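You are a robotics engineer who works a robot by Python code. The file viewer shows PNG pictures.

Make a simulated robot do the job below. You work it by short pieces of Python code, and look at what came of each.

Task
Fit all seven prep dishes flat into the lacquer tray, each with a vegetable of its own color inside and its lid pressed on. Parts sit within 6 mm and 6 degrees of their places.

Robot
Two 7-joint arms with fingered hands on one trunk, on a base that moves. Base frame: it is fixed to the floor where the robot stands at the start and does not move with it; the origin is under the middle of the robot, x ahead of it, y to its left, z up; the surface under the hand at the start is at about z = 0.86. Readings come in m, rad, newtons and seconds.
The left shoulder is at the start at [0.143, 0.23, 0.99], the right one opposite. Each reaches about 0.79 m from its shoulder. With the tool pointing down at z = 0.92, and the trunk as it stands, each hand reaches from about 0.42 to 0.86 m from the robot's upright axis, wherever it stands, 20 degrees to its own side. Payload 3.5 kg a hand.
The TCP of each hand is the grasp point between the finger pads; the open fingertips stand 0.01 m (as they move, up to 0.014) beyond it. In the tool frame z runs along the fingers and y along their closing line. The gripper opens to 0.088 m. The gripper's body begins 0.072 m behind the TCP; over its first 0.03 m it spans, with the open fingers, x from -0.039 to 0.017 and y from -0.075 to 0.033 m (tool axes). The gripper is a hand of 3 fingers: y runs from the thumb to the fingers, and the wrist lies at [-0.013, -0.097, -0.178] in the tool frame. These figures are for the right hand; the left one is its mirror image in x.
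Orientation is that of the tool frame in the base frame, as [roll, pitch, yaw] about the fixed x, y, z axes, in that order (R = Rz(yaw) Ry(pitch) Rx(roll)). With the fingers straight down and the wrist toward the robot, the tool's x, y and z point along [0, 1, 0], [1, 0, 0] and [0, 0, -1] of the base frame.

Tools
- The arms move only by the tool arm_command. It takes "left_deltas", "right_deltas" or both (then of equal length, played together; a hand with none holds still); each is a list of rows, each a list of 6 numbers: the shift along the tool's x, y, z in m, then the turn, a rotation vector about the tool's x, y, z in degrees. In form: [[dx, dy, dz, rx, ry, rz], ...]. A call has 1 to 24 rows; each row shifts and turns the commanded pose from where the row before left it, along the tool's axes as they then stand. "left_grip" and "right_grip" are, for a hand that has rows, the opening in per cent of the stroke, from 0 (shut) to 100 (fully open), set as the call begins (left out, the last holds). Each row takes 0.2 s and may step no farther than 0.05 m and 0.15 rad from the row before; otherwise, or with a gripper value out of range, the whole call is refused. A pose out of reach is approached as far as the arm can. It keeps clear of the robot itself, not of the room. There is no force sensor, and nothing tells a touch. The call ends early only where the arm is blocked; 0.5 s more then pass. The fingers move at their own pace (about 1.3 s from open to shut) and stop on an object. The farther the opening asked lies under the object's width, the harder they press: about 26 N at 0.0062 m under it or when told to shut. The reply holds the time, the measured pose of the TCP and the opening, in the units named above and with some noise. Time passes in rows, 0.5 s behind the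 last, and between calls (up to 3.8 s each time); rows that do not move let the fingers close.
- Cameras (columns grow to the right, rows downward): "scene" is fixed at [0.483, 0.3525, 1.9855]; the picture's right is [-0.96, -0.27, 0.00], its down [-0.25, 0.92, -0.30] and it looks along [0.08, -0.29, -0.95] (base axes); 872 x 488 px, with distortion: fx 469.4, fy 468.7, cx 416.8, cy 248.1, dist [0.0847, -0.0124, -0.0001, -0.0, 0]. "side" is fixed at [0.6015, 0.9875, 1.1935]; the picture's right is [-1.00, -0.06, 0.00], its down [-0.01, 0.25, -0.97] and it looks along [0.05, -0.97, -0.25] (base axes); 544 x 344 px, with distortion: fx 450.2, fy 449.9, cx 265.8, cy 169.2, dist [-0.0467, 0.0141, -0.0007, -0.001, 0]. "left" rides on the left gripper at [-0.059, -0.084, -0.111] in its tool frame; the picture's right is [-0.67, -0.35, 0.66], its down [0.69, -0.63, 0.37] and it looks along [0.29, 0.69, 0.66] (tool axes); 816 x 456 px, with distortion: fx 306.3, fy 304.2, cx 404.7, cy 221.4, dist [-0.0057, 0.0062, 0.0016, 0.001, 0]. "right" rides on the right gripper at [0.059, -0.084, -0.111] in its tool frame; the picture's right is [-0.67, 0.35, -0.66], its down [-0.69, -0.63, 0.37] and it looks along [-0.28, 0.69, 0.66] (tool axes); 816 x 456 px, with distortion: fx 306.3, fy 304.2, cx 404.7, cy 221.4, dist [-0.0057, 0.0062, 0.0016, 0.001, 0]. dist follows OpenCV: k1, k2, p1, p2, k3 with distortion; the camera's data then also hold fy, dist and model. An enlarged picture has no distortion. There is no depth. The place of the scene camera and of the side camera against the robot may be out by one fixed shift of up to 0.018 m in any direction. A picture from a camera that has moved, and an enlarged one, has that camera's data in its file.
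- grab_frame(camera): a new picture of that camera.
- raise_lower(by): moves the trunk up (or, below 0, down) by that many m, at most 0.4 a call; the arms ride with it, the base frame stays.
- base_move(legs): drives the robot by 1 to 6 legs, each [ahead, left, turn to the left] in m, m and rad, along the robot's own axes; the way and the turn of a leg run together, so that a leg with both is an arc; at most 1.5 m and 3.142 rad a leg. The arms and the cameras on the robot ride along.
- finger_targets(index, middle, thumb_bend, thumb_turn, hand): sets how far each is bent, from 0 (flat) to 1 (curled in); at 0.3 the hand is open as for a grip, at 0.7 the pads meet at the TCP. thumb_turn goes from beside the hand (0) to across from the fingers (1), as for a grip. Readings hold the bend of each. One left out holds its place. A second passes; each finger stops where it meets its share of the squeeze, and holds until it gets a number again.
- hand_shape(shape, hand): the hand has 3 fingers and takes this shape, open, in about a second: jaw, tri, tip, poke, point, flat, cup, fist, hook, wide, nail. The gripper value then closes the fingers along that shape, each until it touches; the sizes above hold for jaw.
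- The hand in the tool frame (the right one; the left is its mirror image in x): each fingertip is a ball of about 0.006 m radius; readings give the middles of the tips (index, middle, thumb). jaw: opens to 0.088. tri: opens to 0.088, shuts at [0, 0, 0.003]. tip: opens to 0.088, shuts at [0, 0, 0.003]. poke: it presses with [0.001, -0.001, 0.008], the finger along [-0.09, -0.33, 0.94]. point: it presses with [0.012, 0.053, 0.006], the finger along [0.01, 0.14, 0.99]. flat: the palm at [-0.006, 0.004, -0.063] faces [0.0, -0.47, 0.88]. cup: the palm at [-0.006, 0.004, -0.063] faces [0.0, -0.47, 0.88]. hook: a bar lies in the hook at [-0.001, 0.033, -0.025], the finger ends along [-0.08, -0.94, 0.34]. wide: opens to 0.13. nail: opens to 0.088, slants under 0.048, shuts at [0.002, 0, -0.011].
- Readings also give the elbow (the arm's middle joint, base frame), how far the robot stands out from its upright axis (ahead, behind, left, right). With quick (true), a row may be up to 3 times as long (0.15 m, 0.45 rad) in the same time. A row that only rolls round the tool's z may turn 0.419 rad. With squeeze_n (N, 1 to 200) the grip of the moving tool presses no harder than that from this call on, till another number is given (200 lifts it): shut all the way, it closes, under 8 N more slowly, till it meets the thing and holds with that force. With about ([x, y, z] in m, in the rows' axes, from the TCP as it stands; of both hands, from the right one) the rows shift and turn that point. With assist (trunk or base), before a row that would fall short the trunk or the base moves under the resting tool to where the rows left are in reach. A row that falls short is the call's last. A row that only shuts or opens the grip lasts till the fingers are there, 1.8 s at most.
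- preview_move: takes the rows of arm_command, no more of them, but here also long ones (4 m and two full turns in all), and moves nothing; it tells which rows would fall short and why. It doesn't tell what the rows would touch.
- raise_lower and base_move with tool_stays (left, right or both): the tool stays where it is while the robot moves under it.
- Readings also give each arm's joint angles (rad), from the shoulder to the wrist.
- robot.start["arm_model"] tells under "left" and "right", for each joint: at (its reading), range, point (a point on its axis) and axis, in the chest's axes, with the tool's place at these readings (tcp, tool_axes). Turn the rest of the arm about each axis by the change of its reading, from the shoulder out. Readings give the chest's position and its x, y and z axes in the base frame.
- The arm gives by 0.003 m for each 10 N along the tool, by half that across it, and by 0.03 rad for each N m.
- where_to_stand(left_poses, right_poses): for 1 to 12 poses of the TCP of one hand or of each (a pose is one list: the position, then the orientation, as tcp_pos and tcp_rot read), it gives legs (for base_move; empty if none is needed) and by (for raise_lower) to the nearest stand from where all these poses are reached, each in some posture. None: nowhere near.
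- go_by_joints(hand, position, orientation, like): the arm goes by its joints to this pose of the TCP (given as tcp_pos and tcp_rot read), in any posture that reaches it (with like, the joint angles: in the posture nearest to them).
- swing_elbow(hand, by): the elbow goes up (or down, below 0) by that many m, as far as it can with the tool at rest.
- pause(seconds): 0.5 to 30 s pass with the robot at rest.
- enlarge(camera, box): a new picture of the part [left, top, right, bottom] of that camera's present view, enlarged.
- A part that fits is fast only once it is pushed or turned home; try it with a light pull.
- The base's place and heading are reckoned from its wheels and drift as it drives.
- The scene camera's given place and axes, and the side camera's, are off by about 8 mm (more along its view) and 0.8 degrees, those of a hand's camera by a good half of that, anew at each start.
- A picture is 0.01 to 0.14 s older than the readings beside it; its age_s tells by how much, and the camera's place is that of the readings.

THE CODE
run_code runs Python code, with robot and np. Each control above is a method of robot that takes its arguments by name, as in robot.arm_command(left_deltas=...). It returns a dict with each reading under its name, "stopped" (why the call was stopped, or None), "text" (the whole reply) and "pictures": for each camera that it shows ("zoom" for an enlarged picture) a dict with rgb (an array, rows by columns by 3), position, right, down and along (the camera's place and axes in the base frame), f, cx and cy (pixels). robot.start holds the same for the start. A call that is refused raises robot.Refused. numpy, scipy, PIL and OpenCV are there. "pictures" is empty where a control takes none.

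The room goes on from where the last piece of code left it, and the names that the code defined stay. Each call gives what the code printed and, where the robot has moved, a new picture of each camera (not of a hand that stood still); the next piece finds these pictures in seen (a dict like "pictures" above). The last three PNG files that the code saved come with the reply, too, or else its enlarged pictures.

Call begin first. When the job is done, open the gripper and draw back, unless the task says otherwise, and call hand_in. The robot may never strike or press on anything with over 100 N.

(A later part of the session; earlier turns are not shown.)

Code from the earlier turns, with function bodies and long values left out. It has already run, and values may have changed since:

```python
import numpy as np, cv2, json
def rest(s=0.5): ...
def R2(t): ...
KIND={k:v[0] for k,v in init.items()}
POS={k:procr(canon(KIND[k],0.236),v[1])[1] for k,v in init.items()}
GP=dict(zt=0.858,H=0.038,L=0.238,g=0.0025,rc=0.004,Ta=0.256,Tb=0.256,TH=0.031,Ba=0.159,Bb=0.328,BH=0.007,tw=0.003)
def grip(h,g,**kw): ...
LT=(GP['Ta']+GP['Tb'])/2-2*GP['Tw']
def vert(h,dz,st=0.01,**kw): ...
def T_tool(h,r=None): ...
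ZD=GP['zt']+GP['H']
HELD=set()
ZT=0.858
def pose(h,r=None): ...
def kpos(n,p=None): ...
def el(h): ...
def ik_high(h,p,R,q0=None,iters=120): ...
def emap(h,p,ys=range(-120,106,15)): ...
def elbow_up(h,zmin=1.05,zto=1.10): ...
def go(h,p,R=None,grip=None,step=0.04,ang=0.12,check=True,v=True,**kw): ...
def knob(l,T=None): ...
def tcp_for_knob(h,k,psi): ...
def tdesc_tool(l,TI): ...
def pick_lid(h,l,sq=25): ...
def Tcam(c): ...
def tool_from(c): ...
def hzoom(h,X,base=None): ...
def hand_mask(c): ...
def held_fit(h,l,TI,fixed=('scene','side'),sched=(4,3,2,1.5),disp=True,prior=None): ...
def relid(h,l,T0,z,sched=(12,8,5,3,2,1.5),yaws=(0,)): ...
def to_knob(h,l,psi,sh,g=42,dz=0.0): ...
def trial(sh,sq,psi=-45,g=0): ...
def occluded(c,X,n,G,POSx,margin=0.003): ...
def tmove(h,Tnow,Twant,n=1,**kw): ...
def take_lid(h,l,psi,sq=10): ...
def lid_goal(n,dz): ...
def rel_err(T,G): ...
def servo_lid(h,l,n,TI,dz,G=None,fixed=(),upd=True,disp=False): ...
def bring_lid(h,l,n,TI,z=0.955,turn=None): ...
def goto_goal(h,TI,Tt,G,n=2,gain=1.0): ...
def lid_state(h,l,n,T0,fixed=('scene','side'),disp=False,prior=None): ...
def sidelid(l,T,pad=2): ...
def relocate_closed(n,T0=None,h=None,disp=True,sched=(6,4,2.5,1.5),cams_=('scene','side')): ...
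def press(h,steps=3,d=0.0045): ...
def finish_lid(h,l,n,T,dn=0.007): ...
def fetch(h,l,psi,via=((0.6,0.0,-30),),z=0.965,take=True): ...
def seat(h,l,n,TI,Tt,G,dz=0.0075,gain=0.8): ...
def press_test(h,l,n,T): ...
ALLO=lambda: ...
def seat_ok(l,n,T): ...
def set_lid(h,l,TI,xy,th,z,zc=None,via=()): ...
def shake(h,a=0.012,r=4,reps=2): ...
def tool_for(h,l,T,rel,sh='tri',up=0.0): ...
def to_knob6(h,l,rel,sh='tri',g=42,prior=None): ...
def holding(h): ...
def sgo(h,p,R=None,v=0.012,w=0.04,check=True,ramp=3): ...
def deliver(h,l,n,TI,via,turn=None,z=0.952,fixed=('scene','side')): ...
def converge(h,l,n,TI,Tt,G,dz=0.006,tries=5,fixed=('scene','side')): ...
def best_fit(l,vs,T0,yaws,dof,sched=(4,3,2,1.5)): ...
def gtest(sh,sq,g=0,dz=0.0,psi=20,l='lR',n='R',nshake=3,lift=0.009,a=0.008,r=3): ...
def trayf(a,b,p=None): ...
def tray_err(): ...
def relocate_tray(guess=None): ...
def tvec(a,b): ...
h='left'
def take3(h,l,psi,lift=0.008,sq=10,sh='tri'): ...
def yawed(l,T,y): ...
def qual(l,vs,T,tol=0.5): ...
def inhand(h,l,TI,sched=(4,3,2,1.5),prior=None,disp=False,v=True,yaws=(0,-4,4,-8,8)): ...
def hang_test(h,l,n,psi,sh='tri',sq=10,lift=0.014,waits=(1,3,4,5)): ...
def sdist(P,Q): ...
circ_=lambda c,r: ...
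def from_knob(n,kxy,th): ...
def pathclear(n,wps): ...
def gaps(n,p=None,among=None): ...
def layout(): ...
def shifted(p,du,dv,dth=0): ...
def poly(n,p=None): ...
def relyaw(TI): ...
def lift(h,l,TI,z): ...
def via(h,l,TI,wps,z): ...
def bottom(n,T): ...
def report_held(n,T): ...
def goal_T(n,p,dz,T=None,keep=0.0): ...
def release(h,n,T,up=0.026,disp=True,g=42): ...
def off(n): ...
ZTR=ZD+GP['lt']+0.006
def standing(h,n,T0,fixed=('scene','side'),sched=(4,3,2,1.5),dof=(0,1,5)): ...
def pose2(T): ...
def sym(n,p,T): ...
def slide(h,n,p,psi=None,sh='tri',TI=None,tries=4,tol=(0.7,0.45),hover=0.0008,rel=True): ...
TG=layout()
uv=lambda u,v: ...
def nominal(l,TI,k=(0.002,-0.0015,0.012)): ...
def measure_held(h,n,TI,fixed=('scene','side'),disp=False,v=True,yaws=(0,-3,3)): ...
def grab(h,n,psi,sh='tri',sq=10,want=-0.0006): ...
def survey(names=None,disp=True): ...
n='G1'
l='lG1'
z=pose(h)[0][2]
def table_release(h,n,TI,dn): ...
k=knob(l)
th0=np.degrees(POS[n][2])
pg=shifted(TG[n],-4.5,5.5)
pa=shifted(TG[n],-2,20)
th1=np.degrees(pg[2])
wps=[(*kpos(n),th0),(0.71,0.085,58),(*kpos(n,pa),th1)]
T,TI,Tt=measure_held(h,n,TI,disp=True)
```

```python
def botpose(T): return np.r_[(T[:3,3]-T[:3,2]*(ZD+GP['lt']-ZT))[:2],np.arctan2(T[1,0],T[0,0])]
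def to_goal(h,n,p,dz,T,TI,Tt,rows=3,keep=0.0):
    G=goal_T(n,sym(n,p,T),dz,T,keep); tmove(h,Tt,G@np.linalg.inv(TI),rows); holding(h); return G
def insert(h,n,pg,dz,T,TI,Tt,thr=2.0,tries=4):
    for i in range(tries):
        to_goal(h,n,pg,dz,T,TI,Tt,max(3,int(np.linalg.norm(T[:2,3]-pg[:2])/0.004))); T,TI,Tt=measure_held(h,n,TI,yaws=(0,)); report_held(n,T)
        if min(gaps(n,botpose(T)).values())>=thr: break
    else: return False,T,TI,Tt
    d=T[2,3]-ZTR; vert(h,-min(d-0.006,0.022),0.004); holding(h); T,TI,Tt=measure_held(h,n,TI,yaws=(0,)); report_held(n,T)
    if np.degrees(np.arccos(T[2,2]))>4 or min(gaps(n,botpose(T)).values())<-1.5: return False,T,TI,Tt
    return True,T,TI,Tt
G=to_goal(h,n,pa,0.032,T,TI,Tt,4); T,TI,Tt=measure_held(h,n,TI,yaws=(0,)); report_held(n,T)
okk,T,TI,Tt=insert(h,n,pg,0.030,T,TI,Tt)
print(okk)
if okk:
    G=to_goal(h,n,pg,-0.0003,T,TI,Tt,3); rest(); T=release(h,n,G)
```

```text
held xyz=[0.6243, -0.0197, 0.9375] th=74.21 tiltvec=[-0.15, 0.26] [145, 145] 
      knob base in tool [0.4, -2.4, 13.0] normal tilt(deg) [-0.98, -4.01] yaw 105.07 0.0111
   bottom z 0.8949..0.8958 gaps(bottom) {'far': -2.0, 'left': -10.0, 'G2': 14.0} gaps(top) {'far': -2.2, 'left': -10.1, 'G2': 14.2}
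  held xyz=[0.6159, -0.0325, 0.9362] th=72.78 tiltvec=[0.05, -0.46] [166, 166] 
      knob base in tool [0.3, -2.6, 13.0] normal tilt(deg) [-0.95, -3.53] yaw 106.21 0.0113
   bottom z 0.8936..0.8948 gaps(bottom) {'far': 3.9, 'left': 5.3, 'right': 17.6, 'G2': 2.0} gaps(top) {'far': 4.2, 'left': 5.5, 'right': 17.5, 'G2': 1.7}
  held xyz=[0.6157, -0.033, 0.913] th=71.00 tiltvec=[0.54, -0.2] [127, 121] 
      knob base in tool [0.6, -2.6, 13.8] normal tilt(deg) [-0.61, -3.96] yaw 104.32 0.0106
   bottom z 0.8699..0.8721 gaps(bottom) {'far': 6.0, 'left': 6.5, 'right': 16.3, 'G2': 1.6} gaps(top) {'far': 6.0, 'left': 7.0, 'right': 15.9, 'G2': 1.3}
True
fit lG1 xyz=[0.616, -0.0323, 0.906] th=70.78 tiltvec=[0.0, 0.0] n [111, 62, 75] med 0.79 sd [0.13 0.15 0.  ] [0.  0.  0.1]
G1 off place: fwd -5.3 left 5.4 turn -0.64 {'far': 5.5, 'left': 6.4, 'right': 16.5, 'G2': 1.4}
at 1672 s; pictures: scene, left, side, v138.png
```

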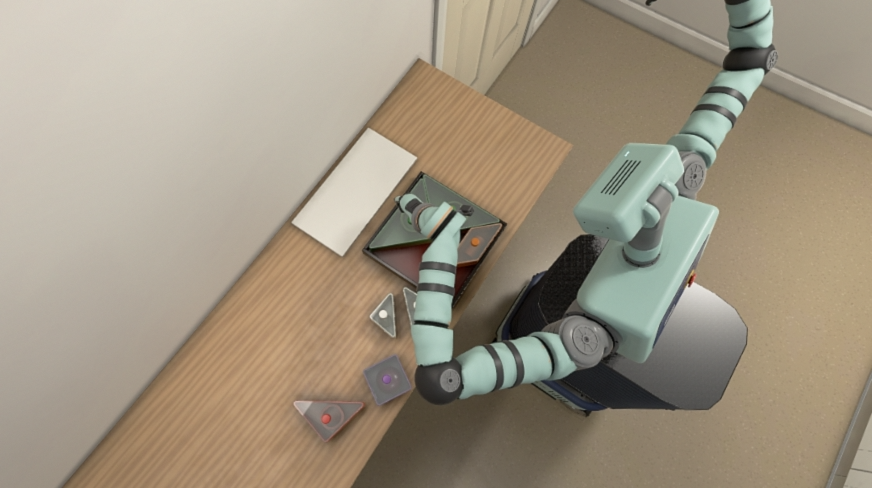

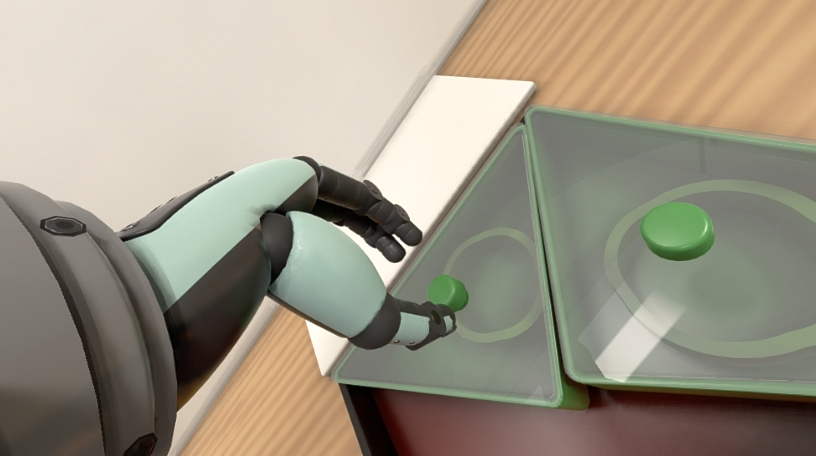

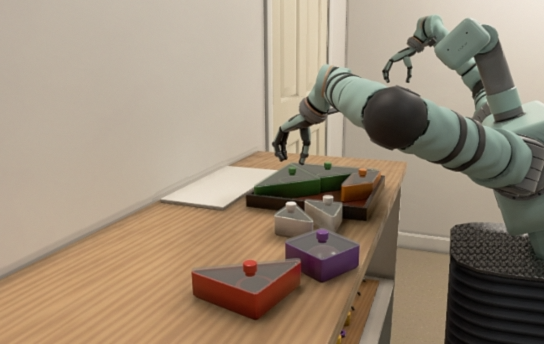

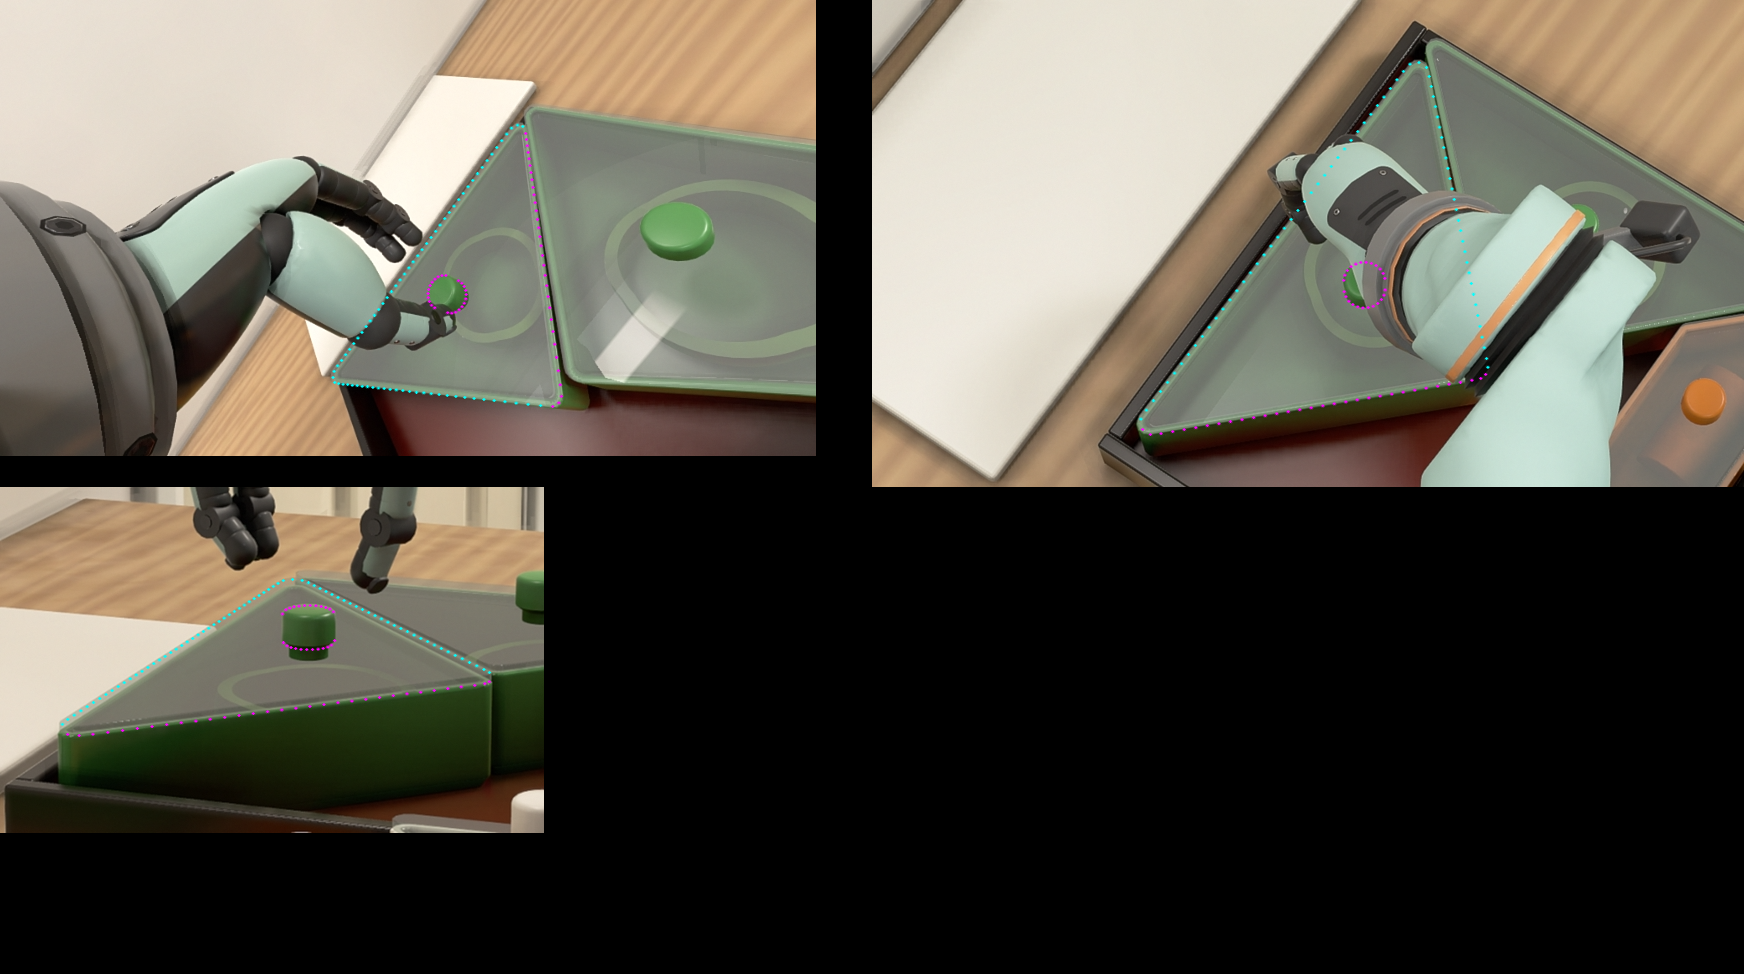

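```python
print(gaps(n,shifted(TG[n],0.8,-1.2)))
T=slide(h,n,shifted(TG[n],0.8,-1.2),-30,tries=3,hover=0.0003)
vert(h,0.04,0.012); go(h,[0.68,0.22,0.99],-10,step=0.03,ang=0.08); rest(); survey()
```

```text
{'far': np.float64(0.5), 'left': np.float64(12.6), 'right': np.float64(10.2), 'G2': np.float64(2.1)}
last correction [ 0.7 -0.6  0.3]
    knob base in tool [-0.2, -0.8, 12.3] normal tilt(deg) [0.21, -0.12] yaw 100.75 q 85 0 [[-7.1, 24.0], [6.4, 23.3], [-0.6, -25.0]] 0.0348
    knob base in tool [-0.8, -0.7, 11.9] normal tilt(deg) [0.19, -0.14] yaw 100.73 q 83 0 [[-7.1, 24.0], [6.4, 23.3], [-0.6, -25.0]] 0.0349
    knob base in tool [-0.6, -1.4, 12.6] normal tilt(deg) [-0.06, 0.03] yaw 100.69 q 71 0 [[-8.3, 10.8], [6.4, 13.5], [0.1, -13.9]] 0.0116
  slide 0 err [-6.6  7. ] -0.69 z 0.4 tilt [-0.1  0.3] {'far': 5.9, 'left': 6.1, 'right': 16.8, 'G2': 1.3}
  slide 1 err [-0.6  0.9] 0.47 z 0.7 tilt [-0.3  0.6] {'far': 0.3, 'left': 11.5, 'right': 11.4, 'G2': 2.4}
  slide 2 err [0.3 0.2] 0.1 z 0.7 tilt [-0.3  0.7] {'far': 0.1, 'left': 12.4, 'right': 10.5, 'G2': 2.6}
fit lG1 xyz=[0.6204, -0.0403, 0.906] th=71.76 tiltvec=[0.0, 0.0] n [107, 60, 79] med 0.69 sd [0.12 0.13 0.  ] [0.   0.   0.09]
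G1 off place: fwd 1.4 left -0.7 turn 0.34 {'far': -0.6, 'left': 12.0, 'right': 10.9, 'G2': 3.0}
t=1691.7 left p=[0.679, 0.2191, 0.9902] yaw=-9.81 zt=[-0.006, -0.003, -1.0] w=0.0359 stop=None err [-1.0, -0.9, 0.2] [-0.17, 0.36, 0.19] elbow z 1.077
tray [ 0.5429 -0.0134] -18.57
fit lG2 xyz=[0.5183, -0.0911, 0.906] th=-18.45 tiltvec=[0.0, 0.0] n [128, 89] med 0.92 sd [0.14 0.1  0.  ] [0.  0.  0.1]
fit lO xyz=[0.4469, -0.0164, 0.906] th=-109.93 tiltvec=[0.0, 0.0] n [100, 81] med 0.51 sd [0.1  0.14 0.  ] [0.   0.   0.13]
fit lG1 xyz=[0.6203, -0.041, 0.906] th=71.63 tiltvec=[0.0, 0.0] n [128, 76] med 0.85 sd [0.1  0.16 0.  ] [0.  0.  0.1]
G2 off place: fwd 1.4 left -0.9 turn 0.12 {'far': 10.0, 'near': 12.9, 'right': 0.3, 'O': 1.9, 'G1': 2.8}
O off place: fwd 0.6 left -3.2 turn -1.35 {'near': 0.0, 'right': 8.3, 'G2': 1.9}
G1 off place: fwd 1.5 left -1.5 turn 0.20 {'far': -0.5, 'left': 12.8, 'right': 10.1, 'G2': 2.8}
at 1692 s; pictures: scene, left, side, v139.png
```

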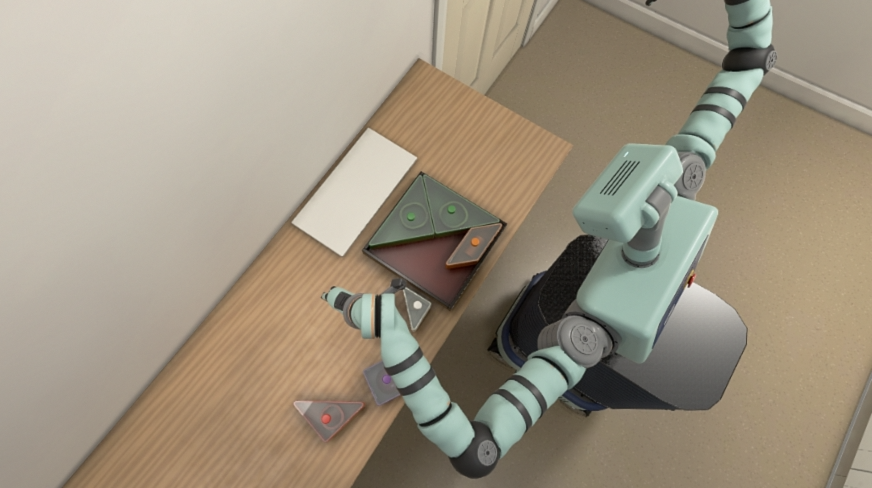

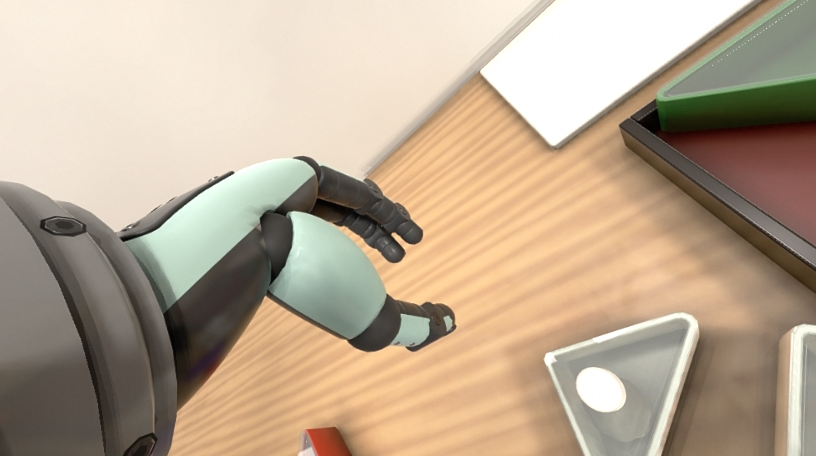

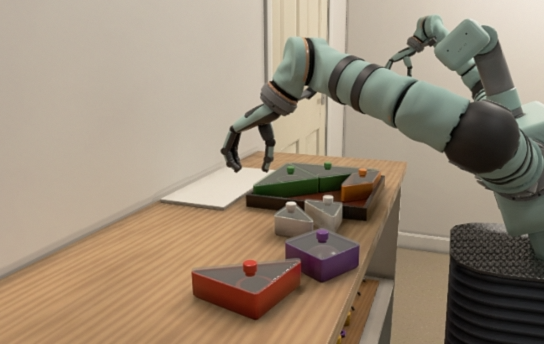

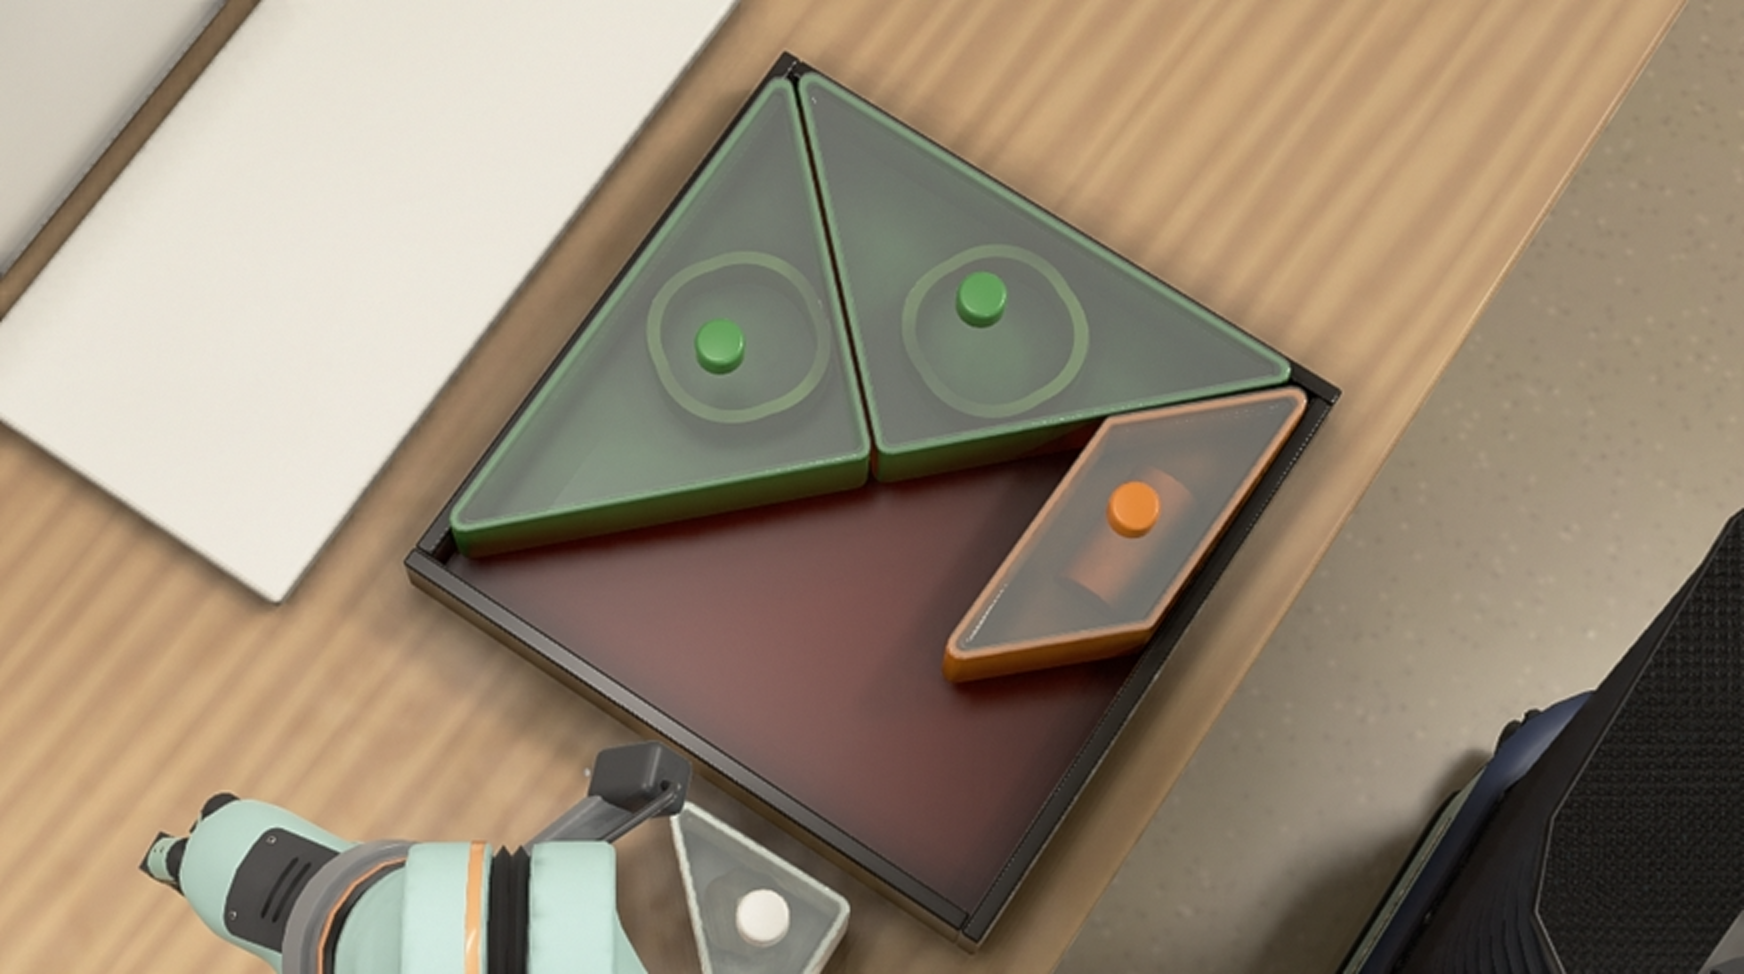

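```python
survey()
for n in ['W2','W1','P','R']:
    relocate_closed(n,None,None,disp=False); print(n,np.round(POS[n][:2],4),np.degrees(POS[n][2]),'knob',kpos(n))
print({k:(np.round(v[:2],4).tolist(),round(np.degrees(v[2]),1)) for k,v in TG.items()})
c=robot.grab_frame(camera='scene')['pictures']['scene']
from PIL import Image
Image.fromarray(c['rgb']).save('/tmp/sc.png')
```

```text
tray [ 0.543  -0.0134] -18.57
fit lG2 xyz=[0.5183, -0.0911, 0.906] th=-18.45 tiltvec=[0.0, 0.0] n [128, 89] med 0.90 sd [0.14 0.1  0.  ] [0.  0.  0.1]
fit lO xyz=[0.4469, -0.0164, 0.906] th=-109.94 tiltvec=[0.0, 0.0] n [101, 81] med 0.50 sd [0.1  0.14 0.  ] [0.   0.   0.13]
fit lG1 xyz=[0.6203, -0.041, 0.906] th=71.58 tiltvec=[0.0, 0.0] n [128, 75] med 0.85 sd [0.1  0.17 0.  ] [0.  0.  0.1]
G2 off place: fwd 1.4 left -0.9 turn 0.12 {'far': 10.0, 'near': 12.9, 'right': 0.3, 'O': 1.9, 'G1': 2.8}
O off place: fwd 0.6 left -3.2 turn -1.37 {'near': -0.0, 'right': 8.3, 'G2': 1.9}
G1 off place: fwd 1.5 left -1.5 turn 0.15 {'far': -0.4, 'left': 12.9, 'right': 10.0, 'G2': 2.8}
fit lW2 xyz=[0.5423, 0.1678, 0.9] th=118.06 tiltvec=[0.0, 0.0] n [34, 55] med 0.38 sd [0.16 0.16 0.  ] [0.   0.   0.35]
W2 [0.5423 0.1678] 118.05758384136986 knob [0.53806955 0.16553253]
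fit lW1 xyz=[0.6031, 0.2045, 0.9] th=-69.97 tiltvec=[0.0, 0.0] n [0, 69] med 0.42 sd [0.16 0.34 0.  ] [0.   0.   0.47]
W1 [0.6031 0.2045] -69.96891606811593 knob [0.60765744 0.20613275]
fit lP xyz=[0.5595, 0.3397, 0.9] th=41.70 tiltvec=[0.0, 0.0] n [29, 90] med 0.78 sd [0.14 0.16 0.  ] [0.   0.   0.31]
P [0.5595 0.3397] 41.700569769832605 knob [0.55946821 0.33967801]
fit lR xyz=[0.6616, 0.4426, 0.9] th=13.88 tiltvec=[0.0, 0.0] n [98, 90] med 0.43 sd [0.11 0.09 0.  ] [0.   0.   0.13]
R [0.6616 0.4426] 13.877475325077116 knob [0.65999565 0.44921387]
{'G2': ([0.5173, -0.0898], np.float64(-18.6)), 'G1': ([0.6193, -0.0391], np.float64(71.4)), 'R': ([0.4922, 0.0886], np.float64(26.4)), 'W2': ([0.6323, 0.0628], np.float64(161.4)), 'P': ([0.5622, 0.0439], np.float64(116.4)), 'W1': ([0.5048, -0.0006], np.float64(-108.6)), 'O': ([0.4474, -0.0132], np.float64(-108.6))}
at 1692 s; pictures: v140.png, sc.png
```

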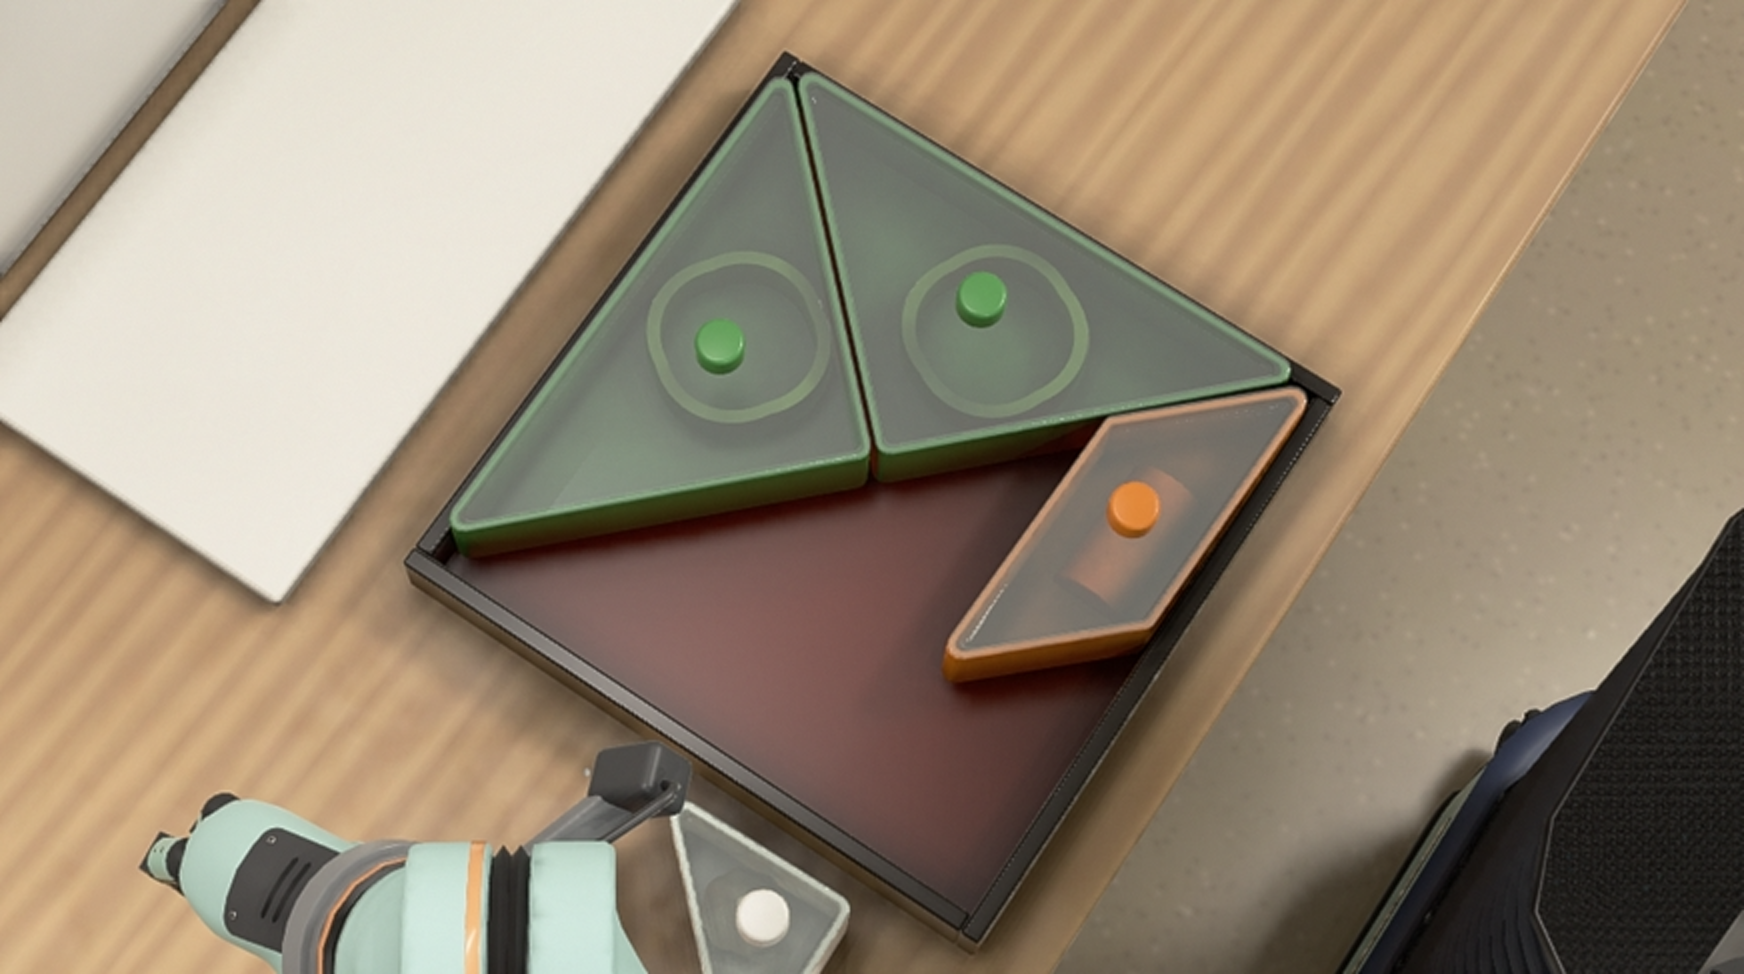

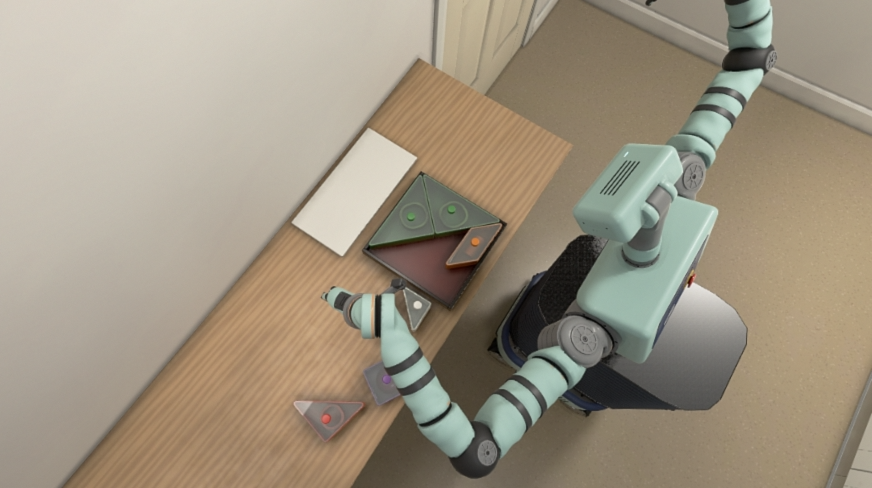

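```python
h='left'; n='W2'; l='l'+n
print(emap(h,[*kpos(n),0.912])); print(emap(h,[*kpos(n,TG[n]),0.918]))
for du,dv in [(0,0),(-5,-1),(-7,-2),(-10,-3),(-12,-4)]:
    print(du,dv,gaps(n,shifted(TG[n],du,dv)))
print(KIND, LT, GP)
print({k:np.round((TG[k][:2]-POS['T'][:2])@R2(POS['T'][2])*1000,1).tolist() for k in TG})
```

```text
-90:1.07 -75:1.11 -60:1.12 -45:1.12 -30:1.12 -15:1.12 0:1.08 15:1.08 30:1.12 45:1.13
-105:1.04 -90:1.10 -75:1.12 -60:1.12 -45:1.12 -30:1.12 -15:1.12 0:1.12 15:1.12 30:1.12 45:1.13 60:1.18 75:1.20
0 0 {'far': np.float64(10.4), 'left': np.float64(0.9), 'G1': np.float64(4.6)}
-5 -1 {'far': np.float64(15.4), 'left': np.float64(1.9), 'G1': np.float64(7.5)}
-7 -2 {'far': np.float64(17.4), 'left': np.float64(2.9), 'G1': np.float64(8.2)}
-10 -3 {'left': np.float64(3.9), 'G1': np.float64(9.6)}
-12 -4 {'left': np.float64(4.9), 'G1': np.float64(10.3)}
{'G1': 'L', 'G2': 'L', 'R': 'M', 'O': 'Pm', 'P': 'Q', 'W1': 'S', 'W2': 'S'} 0.24174961948529844 {'zt': np.float64(0.861552403194029), 'H': np.float64(0.03567768199423182), 'L': np.float64(0.23761595955707793), 'g': np.float64(0.0006008000204368934), 'rc': np.float64(0.0055901495760264), 'Ta': np.float64(0.2575983122450386), 'Tb': np.float64(0.25776514715952914), 'TH': np.float64(0.026435672273935513), 'Ba': 0.15555, 'Bb': 0.3286, 'BH': 0.00725, 'tw': np.float64(0.002777326466171228), 'Tw': np.float64(0.00797524065265032), 'Tf': np.float64(0.004015152559777298), 'gb': np.float64(0.00043723499140070886), 'kr': np.float64(0.00932820713571946), 'kz': np.float64(0.020738867614266777), 'kh': np.float64(0.01218965825270881), 'lg': 0.0006, 'lz': 0.8653, 'lt': 0.0028}
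{'G2': [-0.0, -80.6], 'G1': [80.6, 0.0], 'R': [-80.6, 80.6], 'W2': [60.4, 100.7], 'P': [-0.0, 60.4], 'W1': [-40.3, -0.0], 'O': [-90.7, -30.2]}
at 1692 s; pictures: none, as the robot has not moved
```

```python
pg=shifted(TG[n],-12,-5); print(gaps(n,pg))
wps=[(*kpos(n),118),(0.545,0.10,135),(*kpos(n,pg),161.4)]
pathclear(n,wps)
psi=0
go(h,[*tcp_for_knob(h,knob(l),psi),0.97],psi)
relocate_closed(n,None,h,disp=True)
```

```text
{'left': np.float64(5.9), 'G1': np.float64(9.6)}
[  0.538   0.166 118.   ] -> [5.45e-01 1.00e-01 1.35e+02] {}
[5.45e-01 1.00e-01 1.35e+02] -> [6.180e-01 5.700e-02 1.614e+02] {'G1': 10}
t=1693.5 left p=[0.5418, 0.166, 0.9666] yaw=-0.13 zt=[0.007, 0.004, -1.0] w=0.0359 stop=None err [2.7, -0.1, -3.4] [0.23, -0.38, -0.13] elbow z 1.0775
fit lW2 xyz=[0.5432, 0.1673, 0.9] th=118.56 tiltvec=[0.0, 0.0] n [50, 21, 57] med 0.81 sd [0.17 0.21 0.  ] [0.   0.   0.31]
at 1693 s; pictures: scene, left, side, v141.png
```

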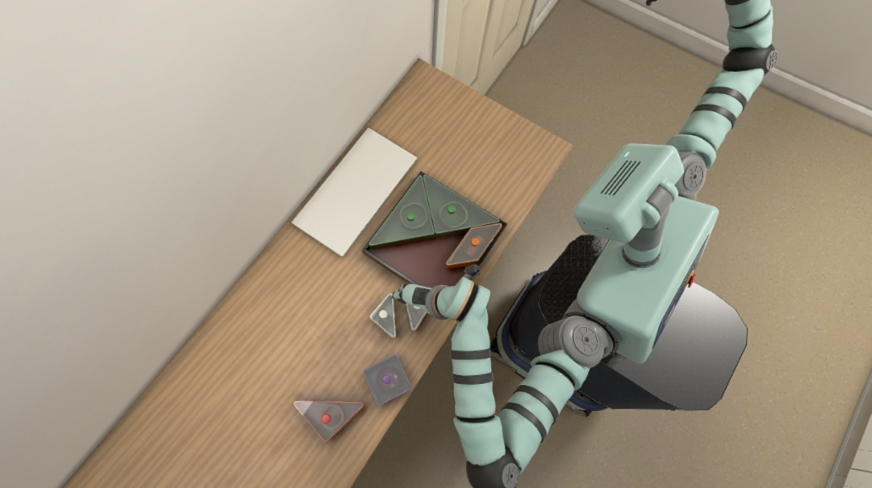

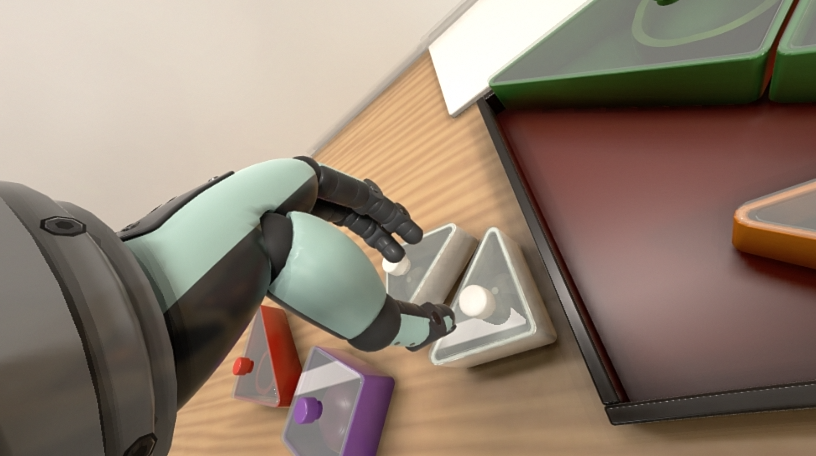

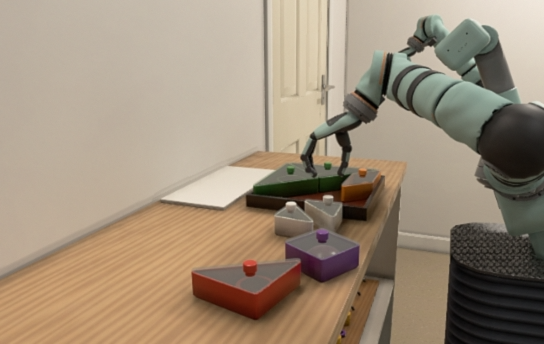

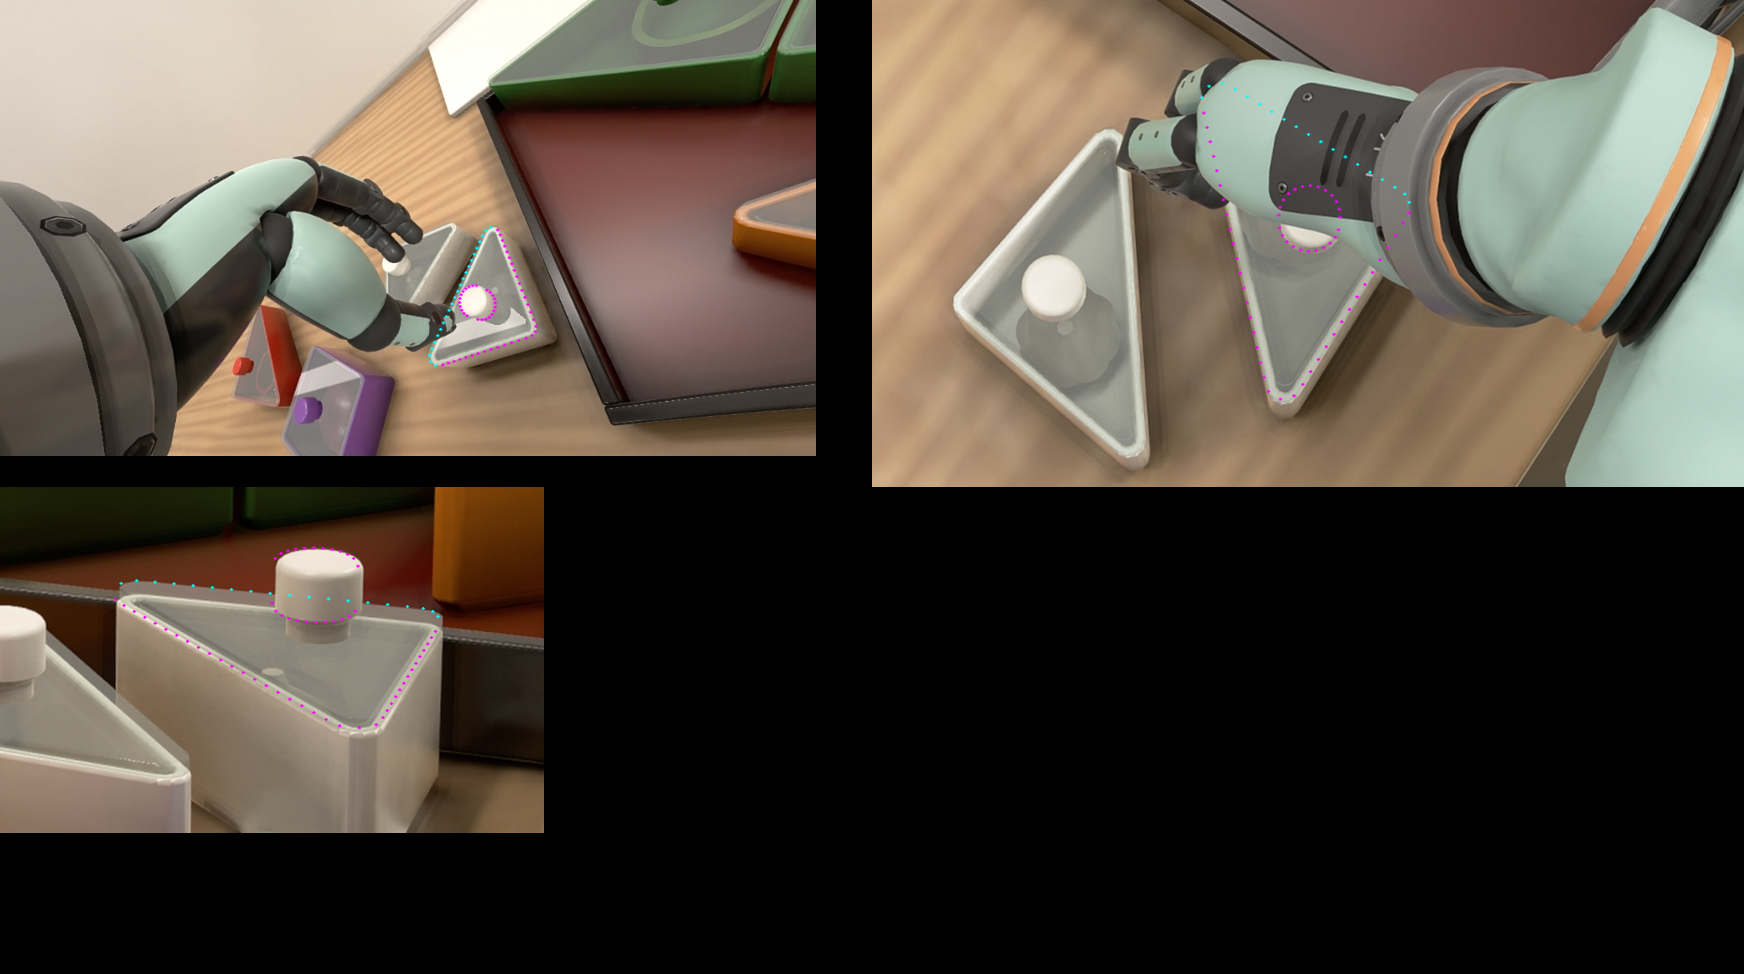

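```python
TI=grab(h,n,psi)
TI=lift(h,l,TI,0.960)
T,TI,Tt=measure_held(h,n,TI,disp=True); report_held(n,T)
```

```text
last correction [-0.  -0.9  0.7]
    knob base in tool [-0.5, -1.6, 12.0] normal tilt(deg) [-0.09, -0.35] yaw 118.39 q 32 0 [[-7.8, 24.4], [7.1, 24.4], [-0.2, -25.3]] 0.0359
    knob base in tool [0.4, -3.1, 12.3] normal tilt(deg) [0.03, -0.62] yaw 119.17 q 45 0 [[-7.1, 7.5], [7.4, 11.2], [0.1, -15.4]] 0.0117
    knob base in tool [0.2, -3.3, 12.7] normal tilt(deg) [-1.59, -1.97] yaw 122.01 q 43 0 [[-7.2, 7.3], [8.0, 10.1], [-0.9, -14.1]] 0.012
  held xyz=[0.5397, 0.1689, 0.947] th=119.79 tiltvec=[-2.25, 2.02] [74, 65, 65, 71] 
      knob base in tool [0.3, -3.9, 12.1] normal tilt(deg) [-2.29, -2.22] yaw 120.02 0.012
   bottom z 0.9033..0.9069 gaps(bottom) {'left': -94.1} gaps(top) {'left': -96.1}
at 1705 s; pictures: scene, left, side, v142.png
```

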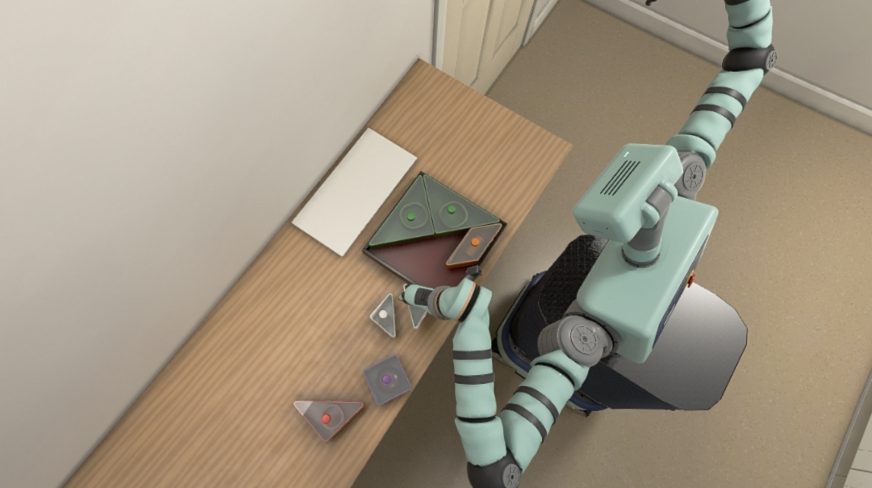

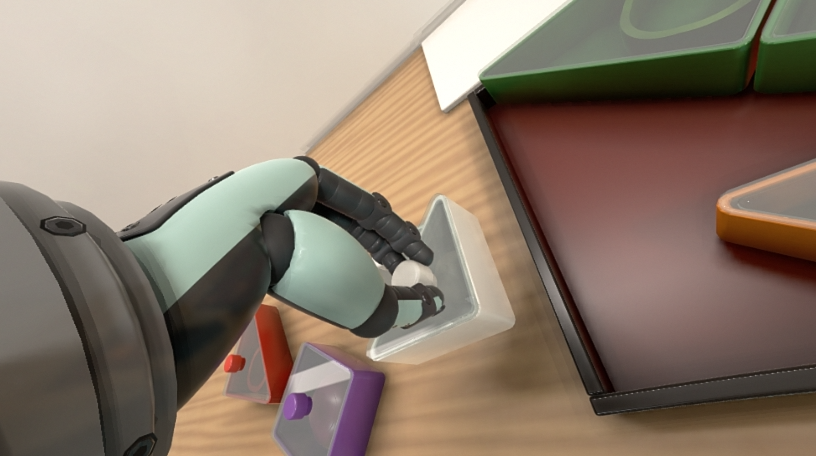

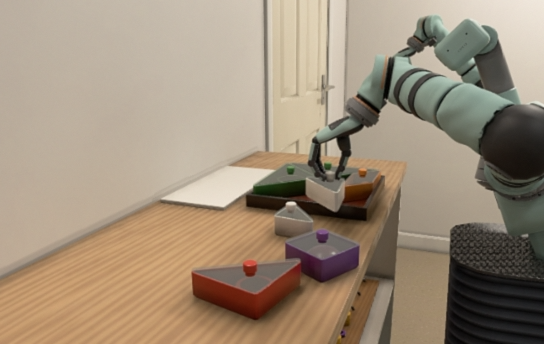

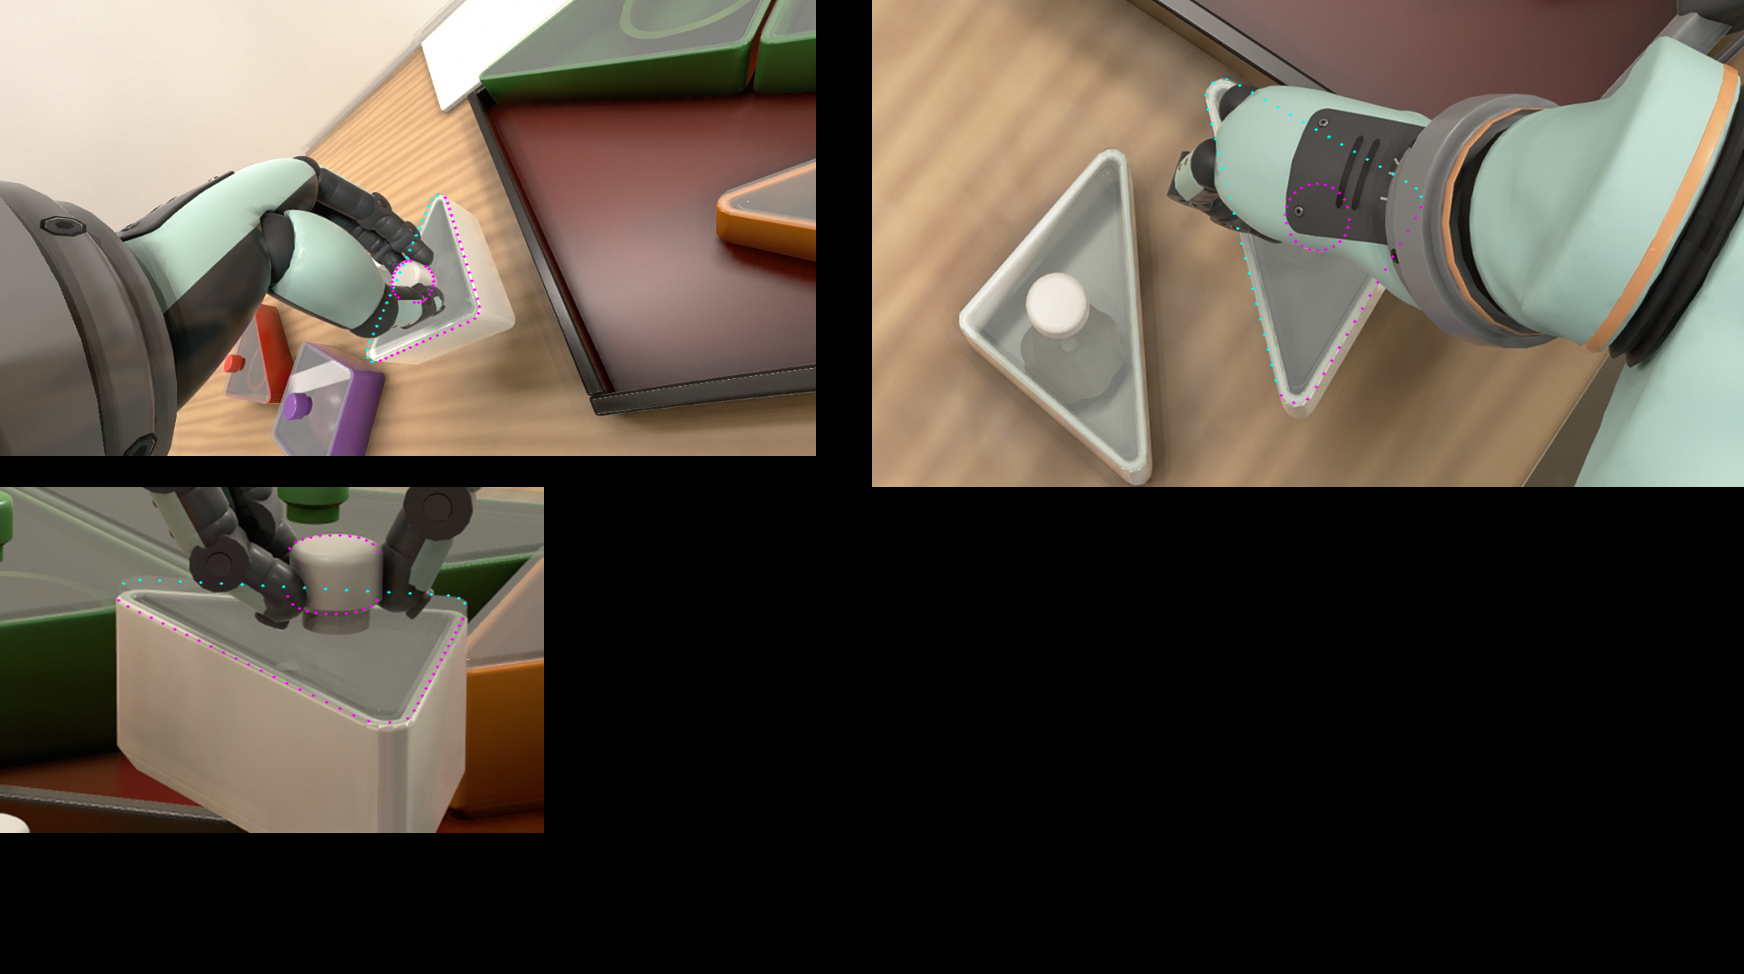

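```python
TI=via(h,l,TI,wps[1:],0.958)
T,TI,Tt=measure_held(h,n,TI,disp=True); report_held(n,T); print(el(h))
```

```text
knob base in tool [0.5, -3.5, 12.2] normal tilt(deg) [-1.01, -3.1] yaw 121.39 q 40 0 [[-7.2, 7.3], [7.9, 11.9], [0.1, -13.8]] 0.0117
    knob base in tool [0.9, -3.4, 12.3] normal tilt(deg) [-0.33, -2.77] yaw 121.74 q 43 0 [[-7.2, 7.3], [7.7, 9.7], [0.1, -13.8]] 0.0119
  held xyz=[0.6166, 0.0649, 0.9441] th=160.64 tiltvec=[-2.76, 1.27] [87, 88, 86, 89] 
      knob base in tool [1.6, -2.9, 13.2] normal tilt(deg) [-1.28, -2.59] yaw 120.73 0.0121
   bottom z 0.9008..0.9040 gaps(bottom) {'left': 5.6, 'G1': 11.6} gaps(top) {'left': 3.4, 'G1': 13.0}
elbow=[0.4442, 0.2845, 1.1363] q=[2.44, 1.285, -1.693, 1.874, 2.321, -2.286, 2.817]
at 1710 s; pictures: scene, left, side, v143.png
```

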